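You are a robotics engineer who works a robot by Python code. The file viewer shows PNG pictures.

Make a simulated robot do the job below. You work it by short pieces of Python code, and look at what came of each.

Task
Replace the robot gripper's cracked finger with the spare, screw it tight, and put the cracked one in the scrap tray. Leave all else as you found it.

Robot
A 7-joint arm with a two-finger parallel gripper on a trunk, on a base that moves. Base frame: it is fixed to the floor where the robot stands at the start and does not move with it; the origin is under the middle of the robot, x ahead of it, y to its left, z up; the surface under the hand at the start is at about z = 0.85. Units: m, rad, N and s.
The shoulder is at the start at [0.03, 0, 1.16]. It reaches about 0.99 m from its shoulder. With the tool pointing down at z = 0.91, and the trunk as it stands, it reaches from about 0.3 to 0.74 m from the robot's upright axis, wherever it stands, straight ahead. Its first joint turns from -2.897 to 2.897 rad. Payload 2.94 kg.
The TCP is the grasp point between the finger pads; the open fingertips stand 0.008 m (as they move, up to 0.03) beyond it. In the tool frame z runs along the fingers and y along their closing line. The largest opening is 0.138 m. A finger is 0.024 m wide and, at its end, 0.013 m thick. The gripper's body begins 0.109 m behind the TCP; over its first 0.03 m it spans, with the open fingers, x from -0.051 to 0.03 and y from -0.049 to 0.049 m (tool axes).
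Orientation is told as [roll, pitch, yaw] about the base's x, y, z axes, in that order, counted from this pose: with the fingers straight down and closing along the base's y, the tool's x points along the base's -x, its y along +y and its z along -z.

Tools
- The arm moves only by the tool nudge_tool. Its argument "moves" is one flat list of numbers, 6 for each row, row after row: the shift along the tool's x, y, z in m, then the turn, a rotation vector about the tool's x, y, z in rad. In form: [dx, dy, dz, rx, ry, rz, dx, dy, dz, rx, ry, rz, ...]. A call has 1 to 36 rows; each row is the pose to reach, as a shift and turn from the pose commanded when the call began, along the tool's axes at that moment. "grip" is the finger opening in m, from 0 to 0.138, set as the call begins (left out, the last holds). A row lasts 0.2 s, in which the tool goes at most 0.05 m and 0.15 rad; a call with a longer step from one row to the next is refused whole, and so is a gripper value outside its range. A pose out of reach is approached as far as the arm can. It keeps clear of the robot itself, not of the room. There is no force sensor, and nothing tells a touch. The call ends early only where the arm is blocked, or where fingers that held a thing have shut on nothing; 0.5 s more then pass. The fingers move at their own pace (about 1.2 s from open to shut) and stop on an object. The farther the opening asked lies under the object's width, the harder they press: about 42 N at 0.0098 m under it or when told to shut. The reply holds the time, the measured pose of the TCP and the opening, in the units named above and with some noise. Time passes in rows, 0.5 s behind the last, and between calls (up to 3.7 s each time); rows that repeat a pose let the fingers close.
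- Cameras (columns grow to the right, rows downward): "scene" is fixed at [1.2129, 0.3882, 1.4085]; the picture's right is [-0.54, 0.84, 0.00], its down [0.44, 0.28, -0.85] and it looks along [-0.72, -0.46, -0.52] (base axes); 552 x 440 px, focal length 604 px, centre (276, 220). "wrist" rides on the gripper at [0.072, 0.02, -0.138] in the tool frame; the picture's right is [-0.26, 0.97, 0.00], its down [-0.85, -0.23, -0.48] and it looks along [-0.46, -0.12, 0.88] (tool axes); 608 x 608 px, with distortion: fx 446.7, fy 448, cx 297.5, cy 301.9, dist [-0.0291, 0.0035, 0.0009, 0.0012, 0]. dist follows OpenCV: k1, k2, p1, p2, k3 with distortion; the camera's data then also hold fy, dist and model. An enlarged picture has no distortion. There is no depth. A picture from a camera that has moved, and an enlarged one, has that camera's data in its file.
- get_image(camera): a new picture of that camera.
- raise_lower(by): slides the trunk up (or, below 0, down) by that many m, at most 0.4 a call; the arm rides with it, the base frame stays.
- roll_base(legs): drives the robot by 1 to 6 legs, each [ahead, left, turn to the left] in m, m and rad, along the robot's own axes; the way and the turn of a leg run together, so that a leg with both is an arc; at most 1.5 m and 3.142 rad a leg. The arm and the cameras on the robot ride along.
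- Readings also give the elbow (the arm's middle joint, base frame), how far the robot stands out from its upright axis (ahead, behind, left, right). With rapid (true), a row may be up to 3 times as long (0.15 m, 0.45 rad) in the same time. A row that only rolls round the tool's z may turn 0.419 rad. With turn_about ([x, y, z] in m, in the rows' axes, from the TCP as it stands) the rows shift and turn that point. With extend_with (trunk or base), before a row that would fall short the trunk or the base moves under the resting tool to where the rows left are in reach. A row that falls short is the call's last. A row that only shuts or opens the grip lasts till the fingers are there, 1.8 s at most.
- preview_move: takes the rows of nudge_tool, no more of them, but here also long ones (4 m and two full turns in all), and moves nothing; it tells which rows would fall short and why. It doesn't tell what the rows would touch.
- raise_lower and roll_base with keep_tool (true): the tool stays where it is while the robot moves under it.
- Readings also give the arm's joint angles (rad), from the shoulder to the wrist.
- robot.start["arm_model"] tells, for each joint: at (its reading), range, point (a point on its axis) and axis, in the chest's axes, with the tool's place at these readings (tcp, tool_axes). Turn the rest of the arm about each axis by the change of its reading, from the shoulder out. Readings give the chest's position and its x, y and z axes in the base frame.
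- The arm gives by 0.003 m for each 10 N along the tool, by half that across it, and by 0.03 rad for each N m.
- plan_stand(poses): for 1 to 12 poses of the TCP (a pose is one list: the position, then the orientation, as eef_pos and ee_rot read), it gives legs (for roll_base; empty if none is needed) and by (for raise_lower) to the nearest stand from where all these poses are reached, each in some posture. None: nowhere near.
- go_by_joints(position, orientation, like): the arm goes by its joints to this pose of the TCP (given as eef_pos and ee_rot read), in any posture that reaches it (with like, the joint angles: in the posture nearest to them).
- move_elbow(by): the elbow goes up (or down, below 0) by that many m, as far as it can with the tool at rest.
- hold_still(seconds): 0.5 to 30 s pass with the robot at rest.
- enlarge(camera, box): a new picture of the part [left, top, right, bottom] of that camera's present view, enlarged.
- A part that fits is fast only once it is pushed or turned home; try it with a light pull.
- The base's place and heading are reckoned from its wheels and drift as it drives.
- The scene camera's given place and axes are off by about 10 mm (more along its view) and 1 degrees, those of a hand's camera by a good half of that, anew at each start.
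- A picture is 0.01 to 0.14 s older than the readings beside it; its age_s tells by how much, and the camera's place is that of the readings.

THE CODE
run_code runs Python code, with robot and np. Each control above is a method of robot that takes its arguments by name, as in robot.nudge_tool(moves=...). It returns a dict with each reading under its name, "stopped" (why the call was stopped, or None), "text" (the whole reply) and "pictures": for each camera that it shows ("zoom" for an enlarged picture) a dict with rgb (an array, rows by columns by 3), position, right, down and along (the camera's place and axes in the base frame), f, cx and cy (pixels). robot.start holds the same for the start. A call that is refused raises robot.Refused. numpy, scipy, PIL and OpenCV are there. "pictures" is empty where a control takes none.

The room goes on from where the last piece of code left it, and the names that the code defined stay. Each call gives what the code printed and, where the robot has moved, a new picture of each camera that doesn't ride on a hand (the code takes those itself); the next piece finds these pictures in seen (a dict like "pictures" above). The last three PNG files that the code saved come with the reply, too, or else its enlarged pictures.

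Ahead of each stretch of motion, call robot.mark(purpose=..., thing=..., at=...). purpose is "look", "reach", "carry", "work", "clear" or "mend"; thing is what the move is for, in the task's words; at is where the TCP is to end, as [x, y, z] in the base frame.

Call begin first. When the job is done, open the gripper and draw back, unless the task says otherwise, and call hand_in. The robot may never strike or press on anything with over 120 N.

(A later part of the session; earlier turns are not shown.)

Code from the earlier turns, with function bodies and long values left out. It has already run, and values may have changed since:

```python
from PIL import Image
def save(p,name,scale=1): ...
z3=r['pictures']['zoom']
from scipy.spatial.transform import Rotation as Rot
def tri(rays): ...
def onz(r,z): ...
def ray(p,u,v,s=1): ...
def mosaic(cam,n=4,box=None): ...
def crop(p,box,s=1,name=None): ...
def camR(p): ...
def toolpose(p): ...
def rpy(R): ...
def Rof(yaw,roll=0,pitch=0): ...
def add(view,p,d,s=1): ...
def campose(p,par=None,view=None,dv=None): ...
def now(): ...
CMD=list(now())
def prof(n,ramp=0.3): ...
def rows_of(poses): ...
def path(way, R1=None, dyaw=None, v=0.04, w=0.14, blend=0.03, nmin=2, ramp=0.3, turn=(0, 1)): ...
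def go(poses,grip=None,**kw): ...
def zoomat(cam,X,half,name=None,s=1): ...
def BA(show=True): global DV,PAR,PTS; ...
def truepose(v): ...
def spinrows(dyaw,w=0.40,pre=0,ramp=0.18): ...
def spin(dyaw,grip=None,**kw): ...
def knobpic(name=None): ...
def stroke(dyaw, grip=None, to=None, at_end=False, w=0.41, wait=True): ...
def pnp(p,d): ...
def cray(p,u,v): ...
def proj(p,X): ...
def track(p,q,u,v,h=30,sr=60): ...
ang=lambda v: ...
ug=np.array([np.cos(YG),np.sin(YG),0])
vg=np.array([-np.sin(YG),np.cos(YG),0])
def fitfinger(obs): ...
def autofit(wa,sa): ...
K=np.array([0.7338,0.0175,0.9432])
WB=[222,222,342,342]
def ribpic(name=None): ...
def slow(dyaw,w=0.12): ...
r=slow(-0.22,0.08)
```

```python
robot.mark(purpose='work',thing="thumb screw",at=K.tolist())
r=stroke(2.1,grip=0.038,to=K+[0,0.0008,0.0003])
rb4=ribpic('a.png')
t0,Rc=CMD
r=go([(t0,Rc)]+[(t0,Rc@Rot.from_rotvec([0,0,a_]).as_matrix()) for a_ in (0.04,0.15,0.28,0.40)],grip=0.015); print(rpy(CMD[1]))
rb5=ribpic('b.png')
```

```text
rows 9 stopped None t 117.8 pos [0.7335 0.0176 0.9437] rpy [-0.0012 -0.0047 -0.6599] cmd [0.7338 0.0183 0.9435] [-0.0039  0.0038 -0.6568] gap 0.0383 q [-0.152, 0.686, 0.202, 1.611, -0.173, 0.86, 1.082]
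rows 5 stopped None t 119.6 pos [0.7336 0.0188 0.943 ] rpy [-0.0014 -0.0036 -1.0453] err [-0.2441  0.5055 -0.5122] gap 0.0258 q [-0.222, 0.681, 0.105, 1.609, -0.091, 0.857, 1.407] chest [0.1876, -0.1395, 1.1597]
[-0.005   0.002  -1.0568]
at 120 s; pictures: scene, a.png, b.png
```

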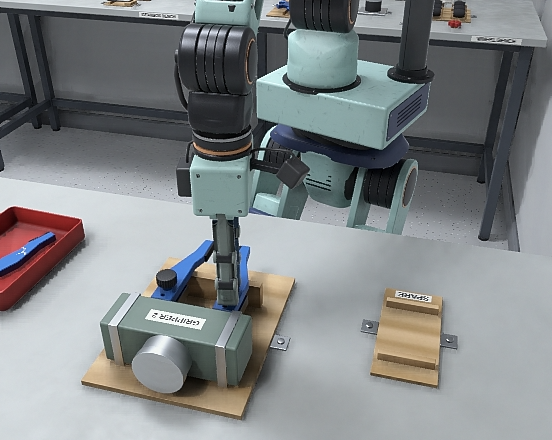

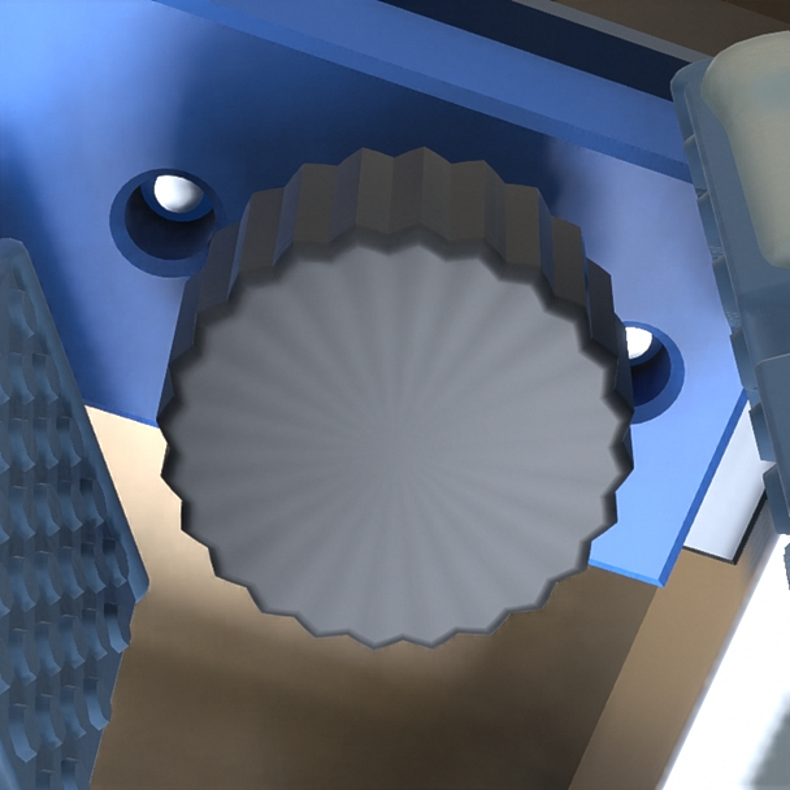

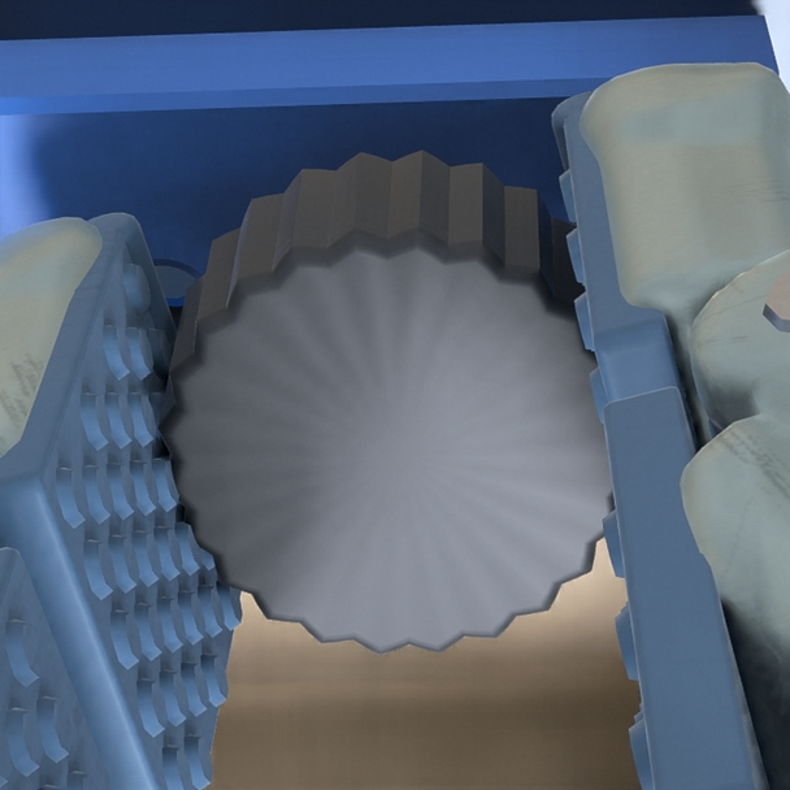

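```python
r=slow(-0.13,0.07)
rb6=ribpic('b.png')
```

```text
rows 2 stopped None t 120.3 pos [0.7334 0.0195 0.9425] rpy [-0.0011 -0.0019 -1.1795] err [-0.3969  1.2328 -1.0438] gap 0.0258 q [-0.244, 0.679, 0.072, 1.607, -0.061, 0.857, 1.52] chest [0.1877, -0.1396, 1.1597]
cmd yaw [-0.0052  0.0013 -1.1868]
at 120 s; pictures: scene, b.png
```

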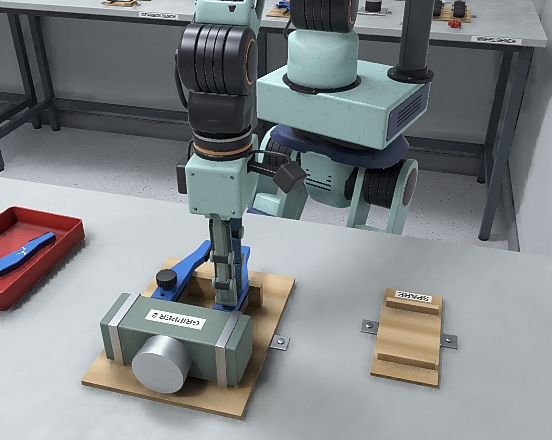

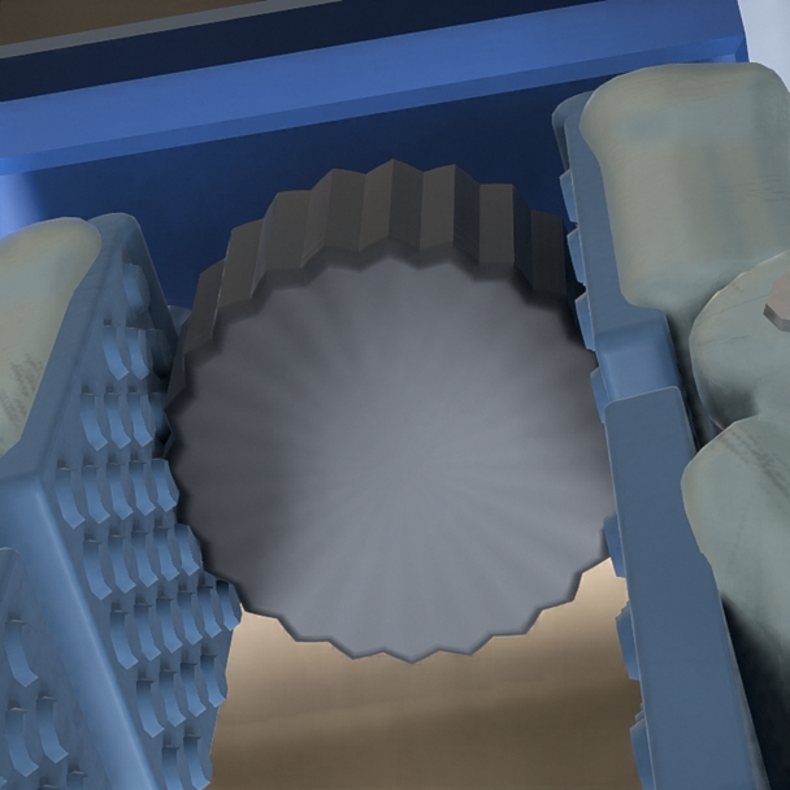

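```python
p0=CMD[0].copy(); E=np.array([0.68,0.03,1.06])
robot.mark(purpose='clear',thing="thumb screw",at=E.tolist())
ps=[(p0,CMD[1])]+path([[p0[0],p0[1],1.01],E],v=0.035,blend=0.03,ramp=0.4)
r=go(ps,grip=0.042)
zf=robot.enlarge(camera='scene',box=[195,240,287,320])['pictures']['zoom']
Image.fromarray(np.hstack([z3['rgb'],zf['rgb']])).resize((1656,660),Image.LANCZOS).save('a.png')
z4f=robot.enlarge(camera='scene',box=[0,180,330,440])['pictures']['zoom']; save(z4f,'b.png',2)
wf=zoomat('wrist',PTS['knob']-0.04*ug-0.04*vg,170,'c.png',1.8)
def knobmask(z):
    im=z['rgb'][205:335,140:275].astype(float); m=np.clip((140-im.max(2))/40,0,1); 
    top=(1-m[:40,35:100]).sum(0); return top.mean()
print('knob top edge, px (3.4 px per mm): before',knobmask(z3),'now',knobmask(zf))
```

```text
rows 7 stopped None t 123.0 pos [0.6775 0.0291 1.0603] rpy [ 0.0012 -0.0035 -1.1891] err [-2.5305 -0.9359  0.3255] gap 0.0416 q [-0.288, 0.398, 0.079, 1.702, -0.038, 1.042, 1.567] chest [0.1877, -0.1396, 1.1597]
knob top edge, px (3.4 px per mm): before 13.793461538461539 now 13.996153846153845
at 123 s; pictures: scene, a.png, b.png, c.png
```

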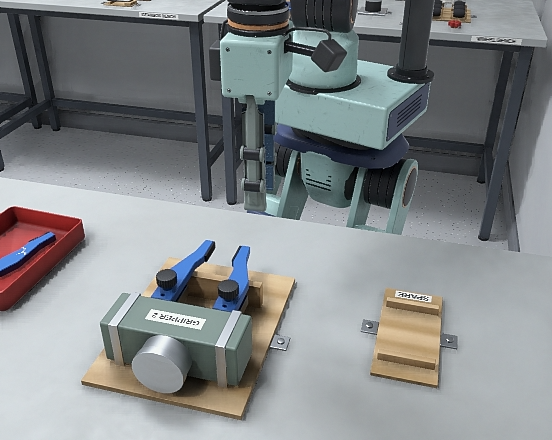

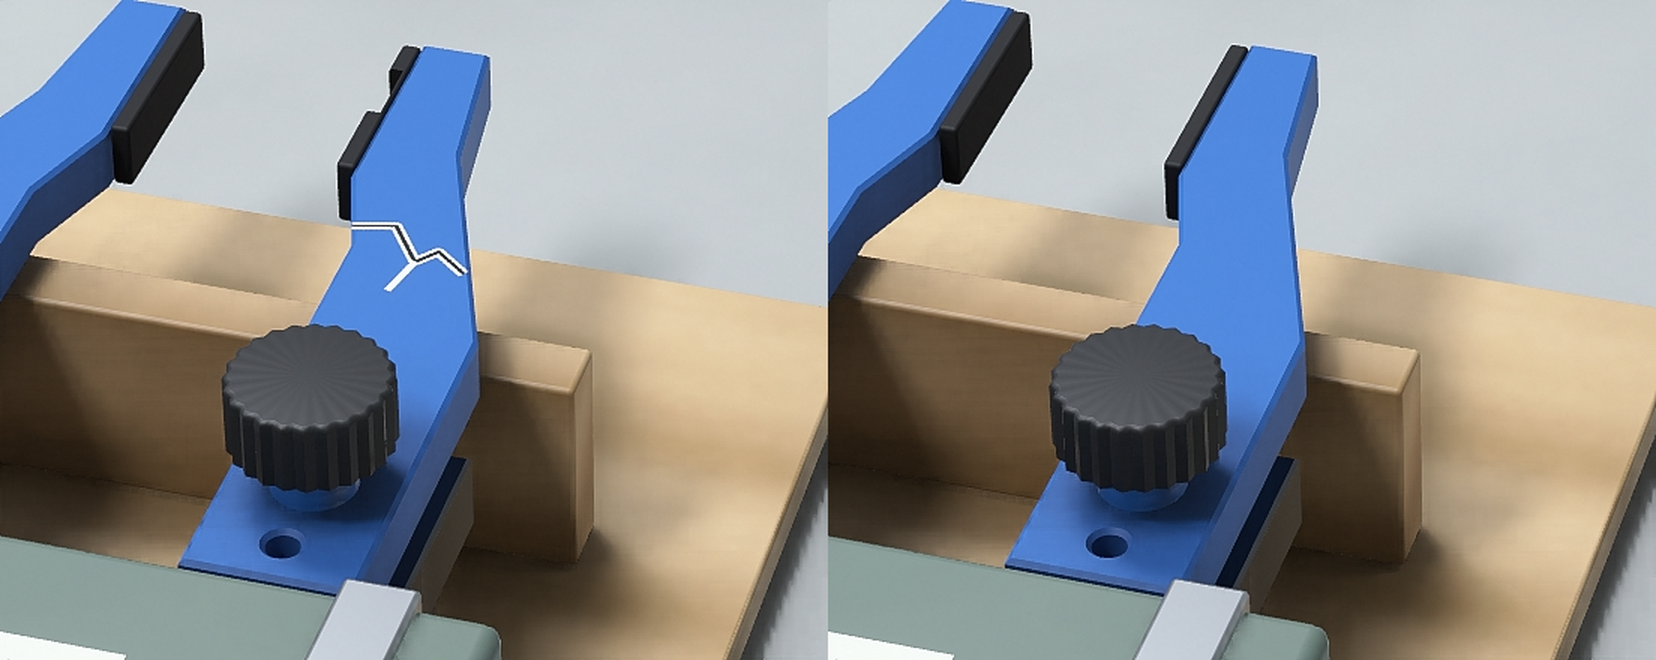

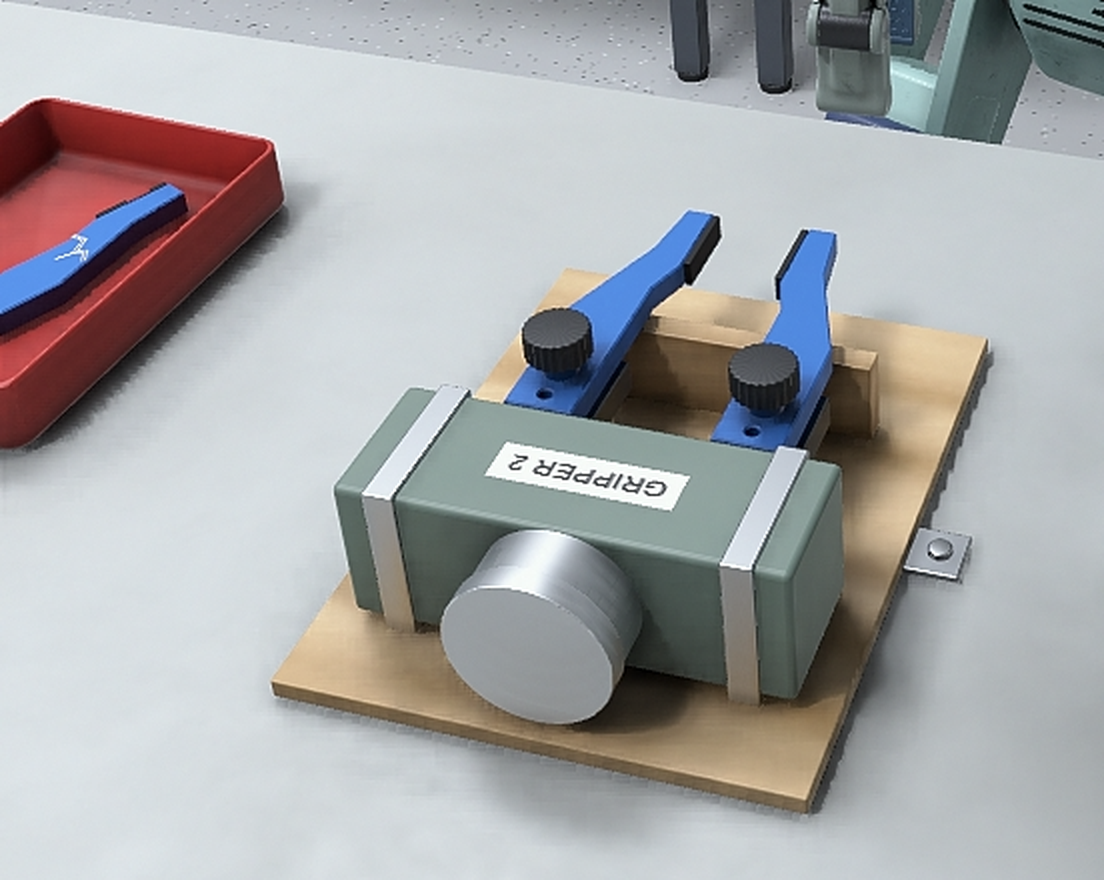

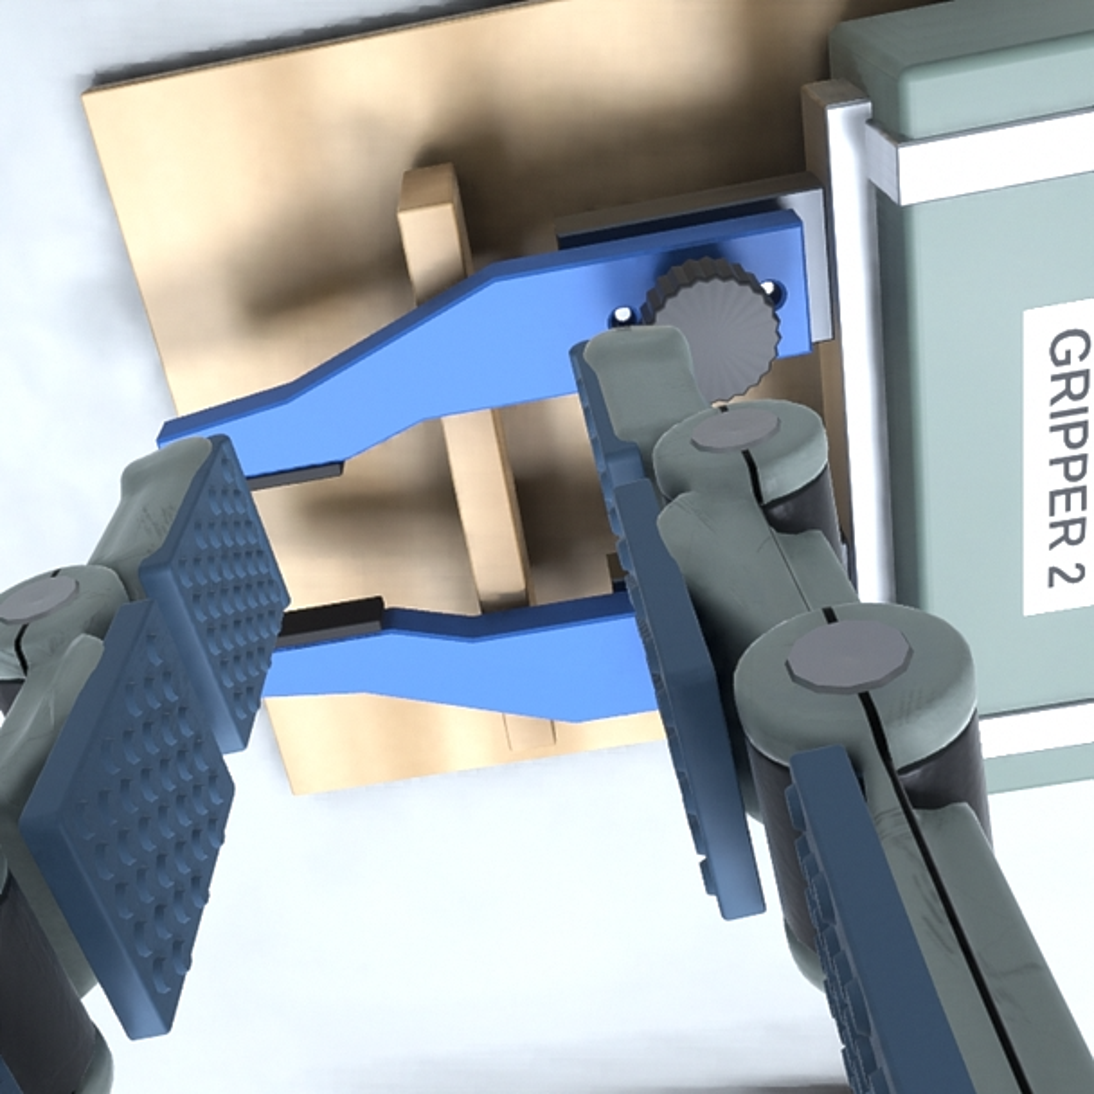

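```python
z=robot.enlarge(camera='wrist',box=[0,0,608,608])['pictures']['zoom']; save(z,'a.png',1.7)
```

```text
at 123 s; pictures: a.png
```

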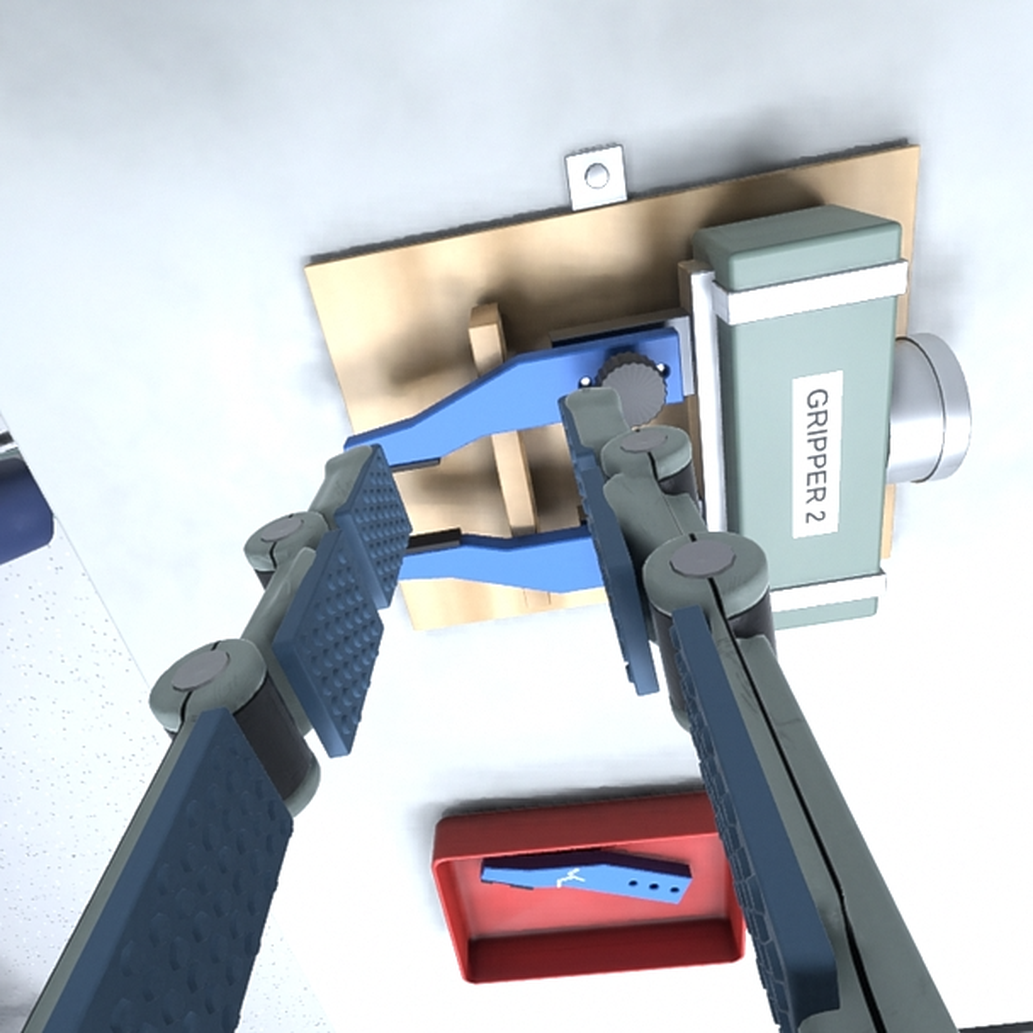

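Request:
hand_in()

```text
Handed in.
```

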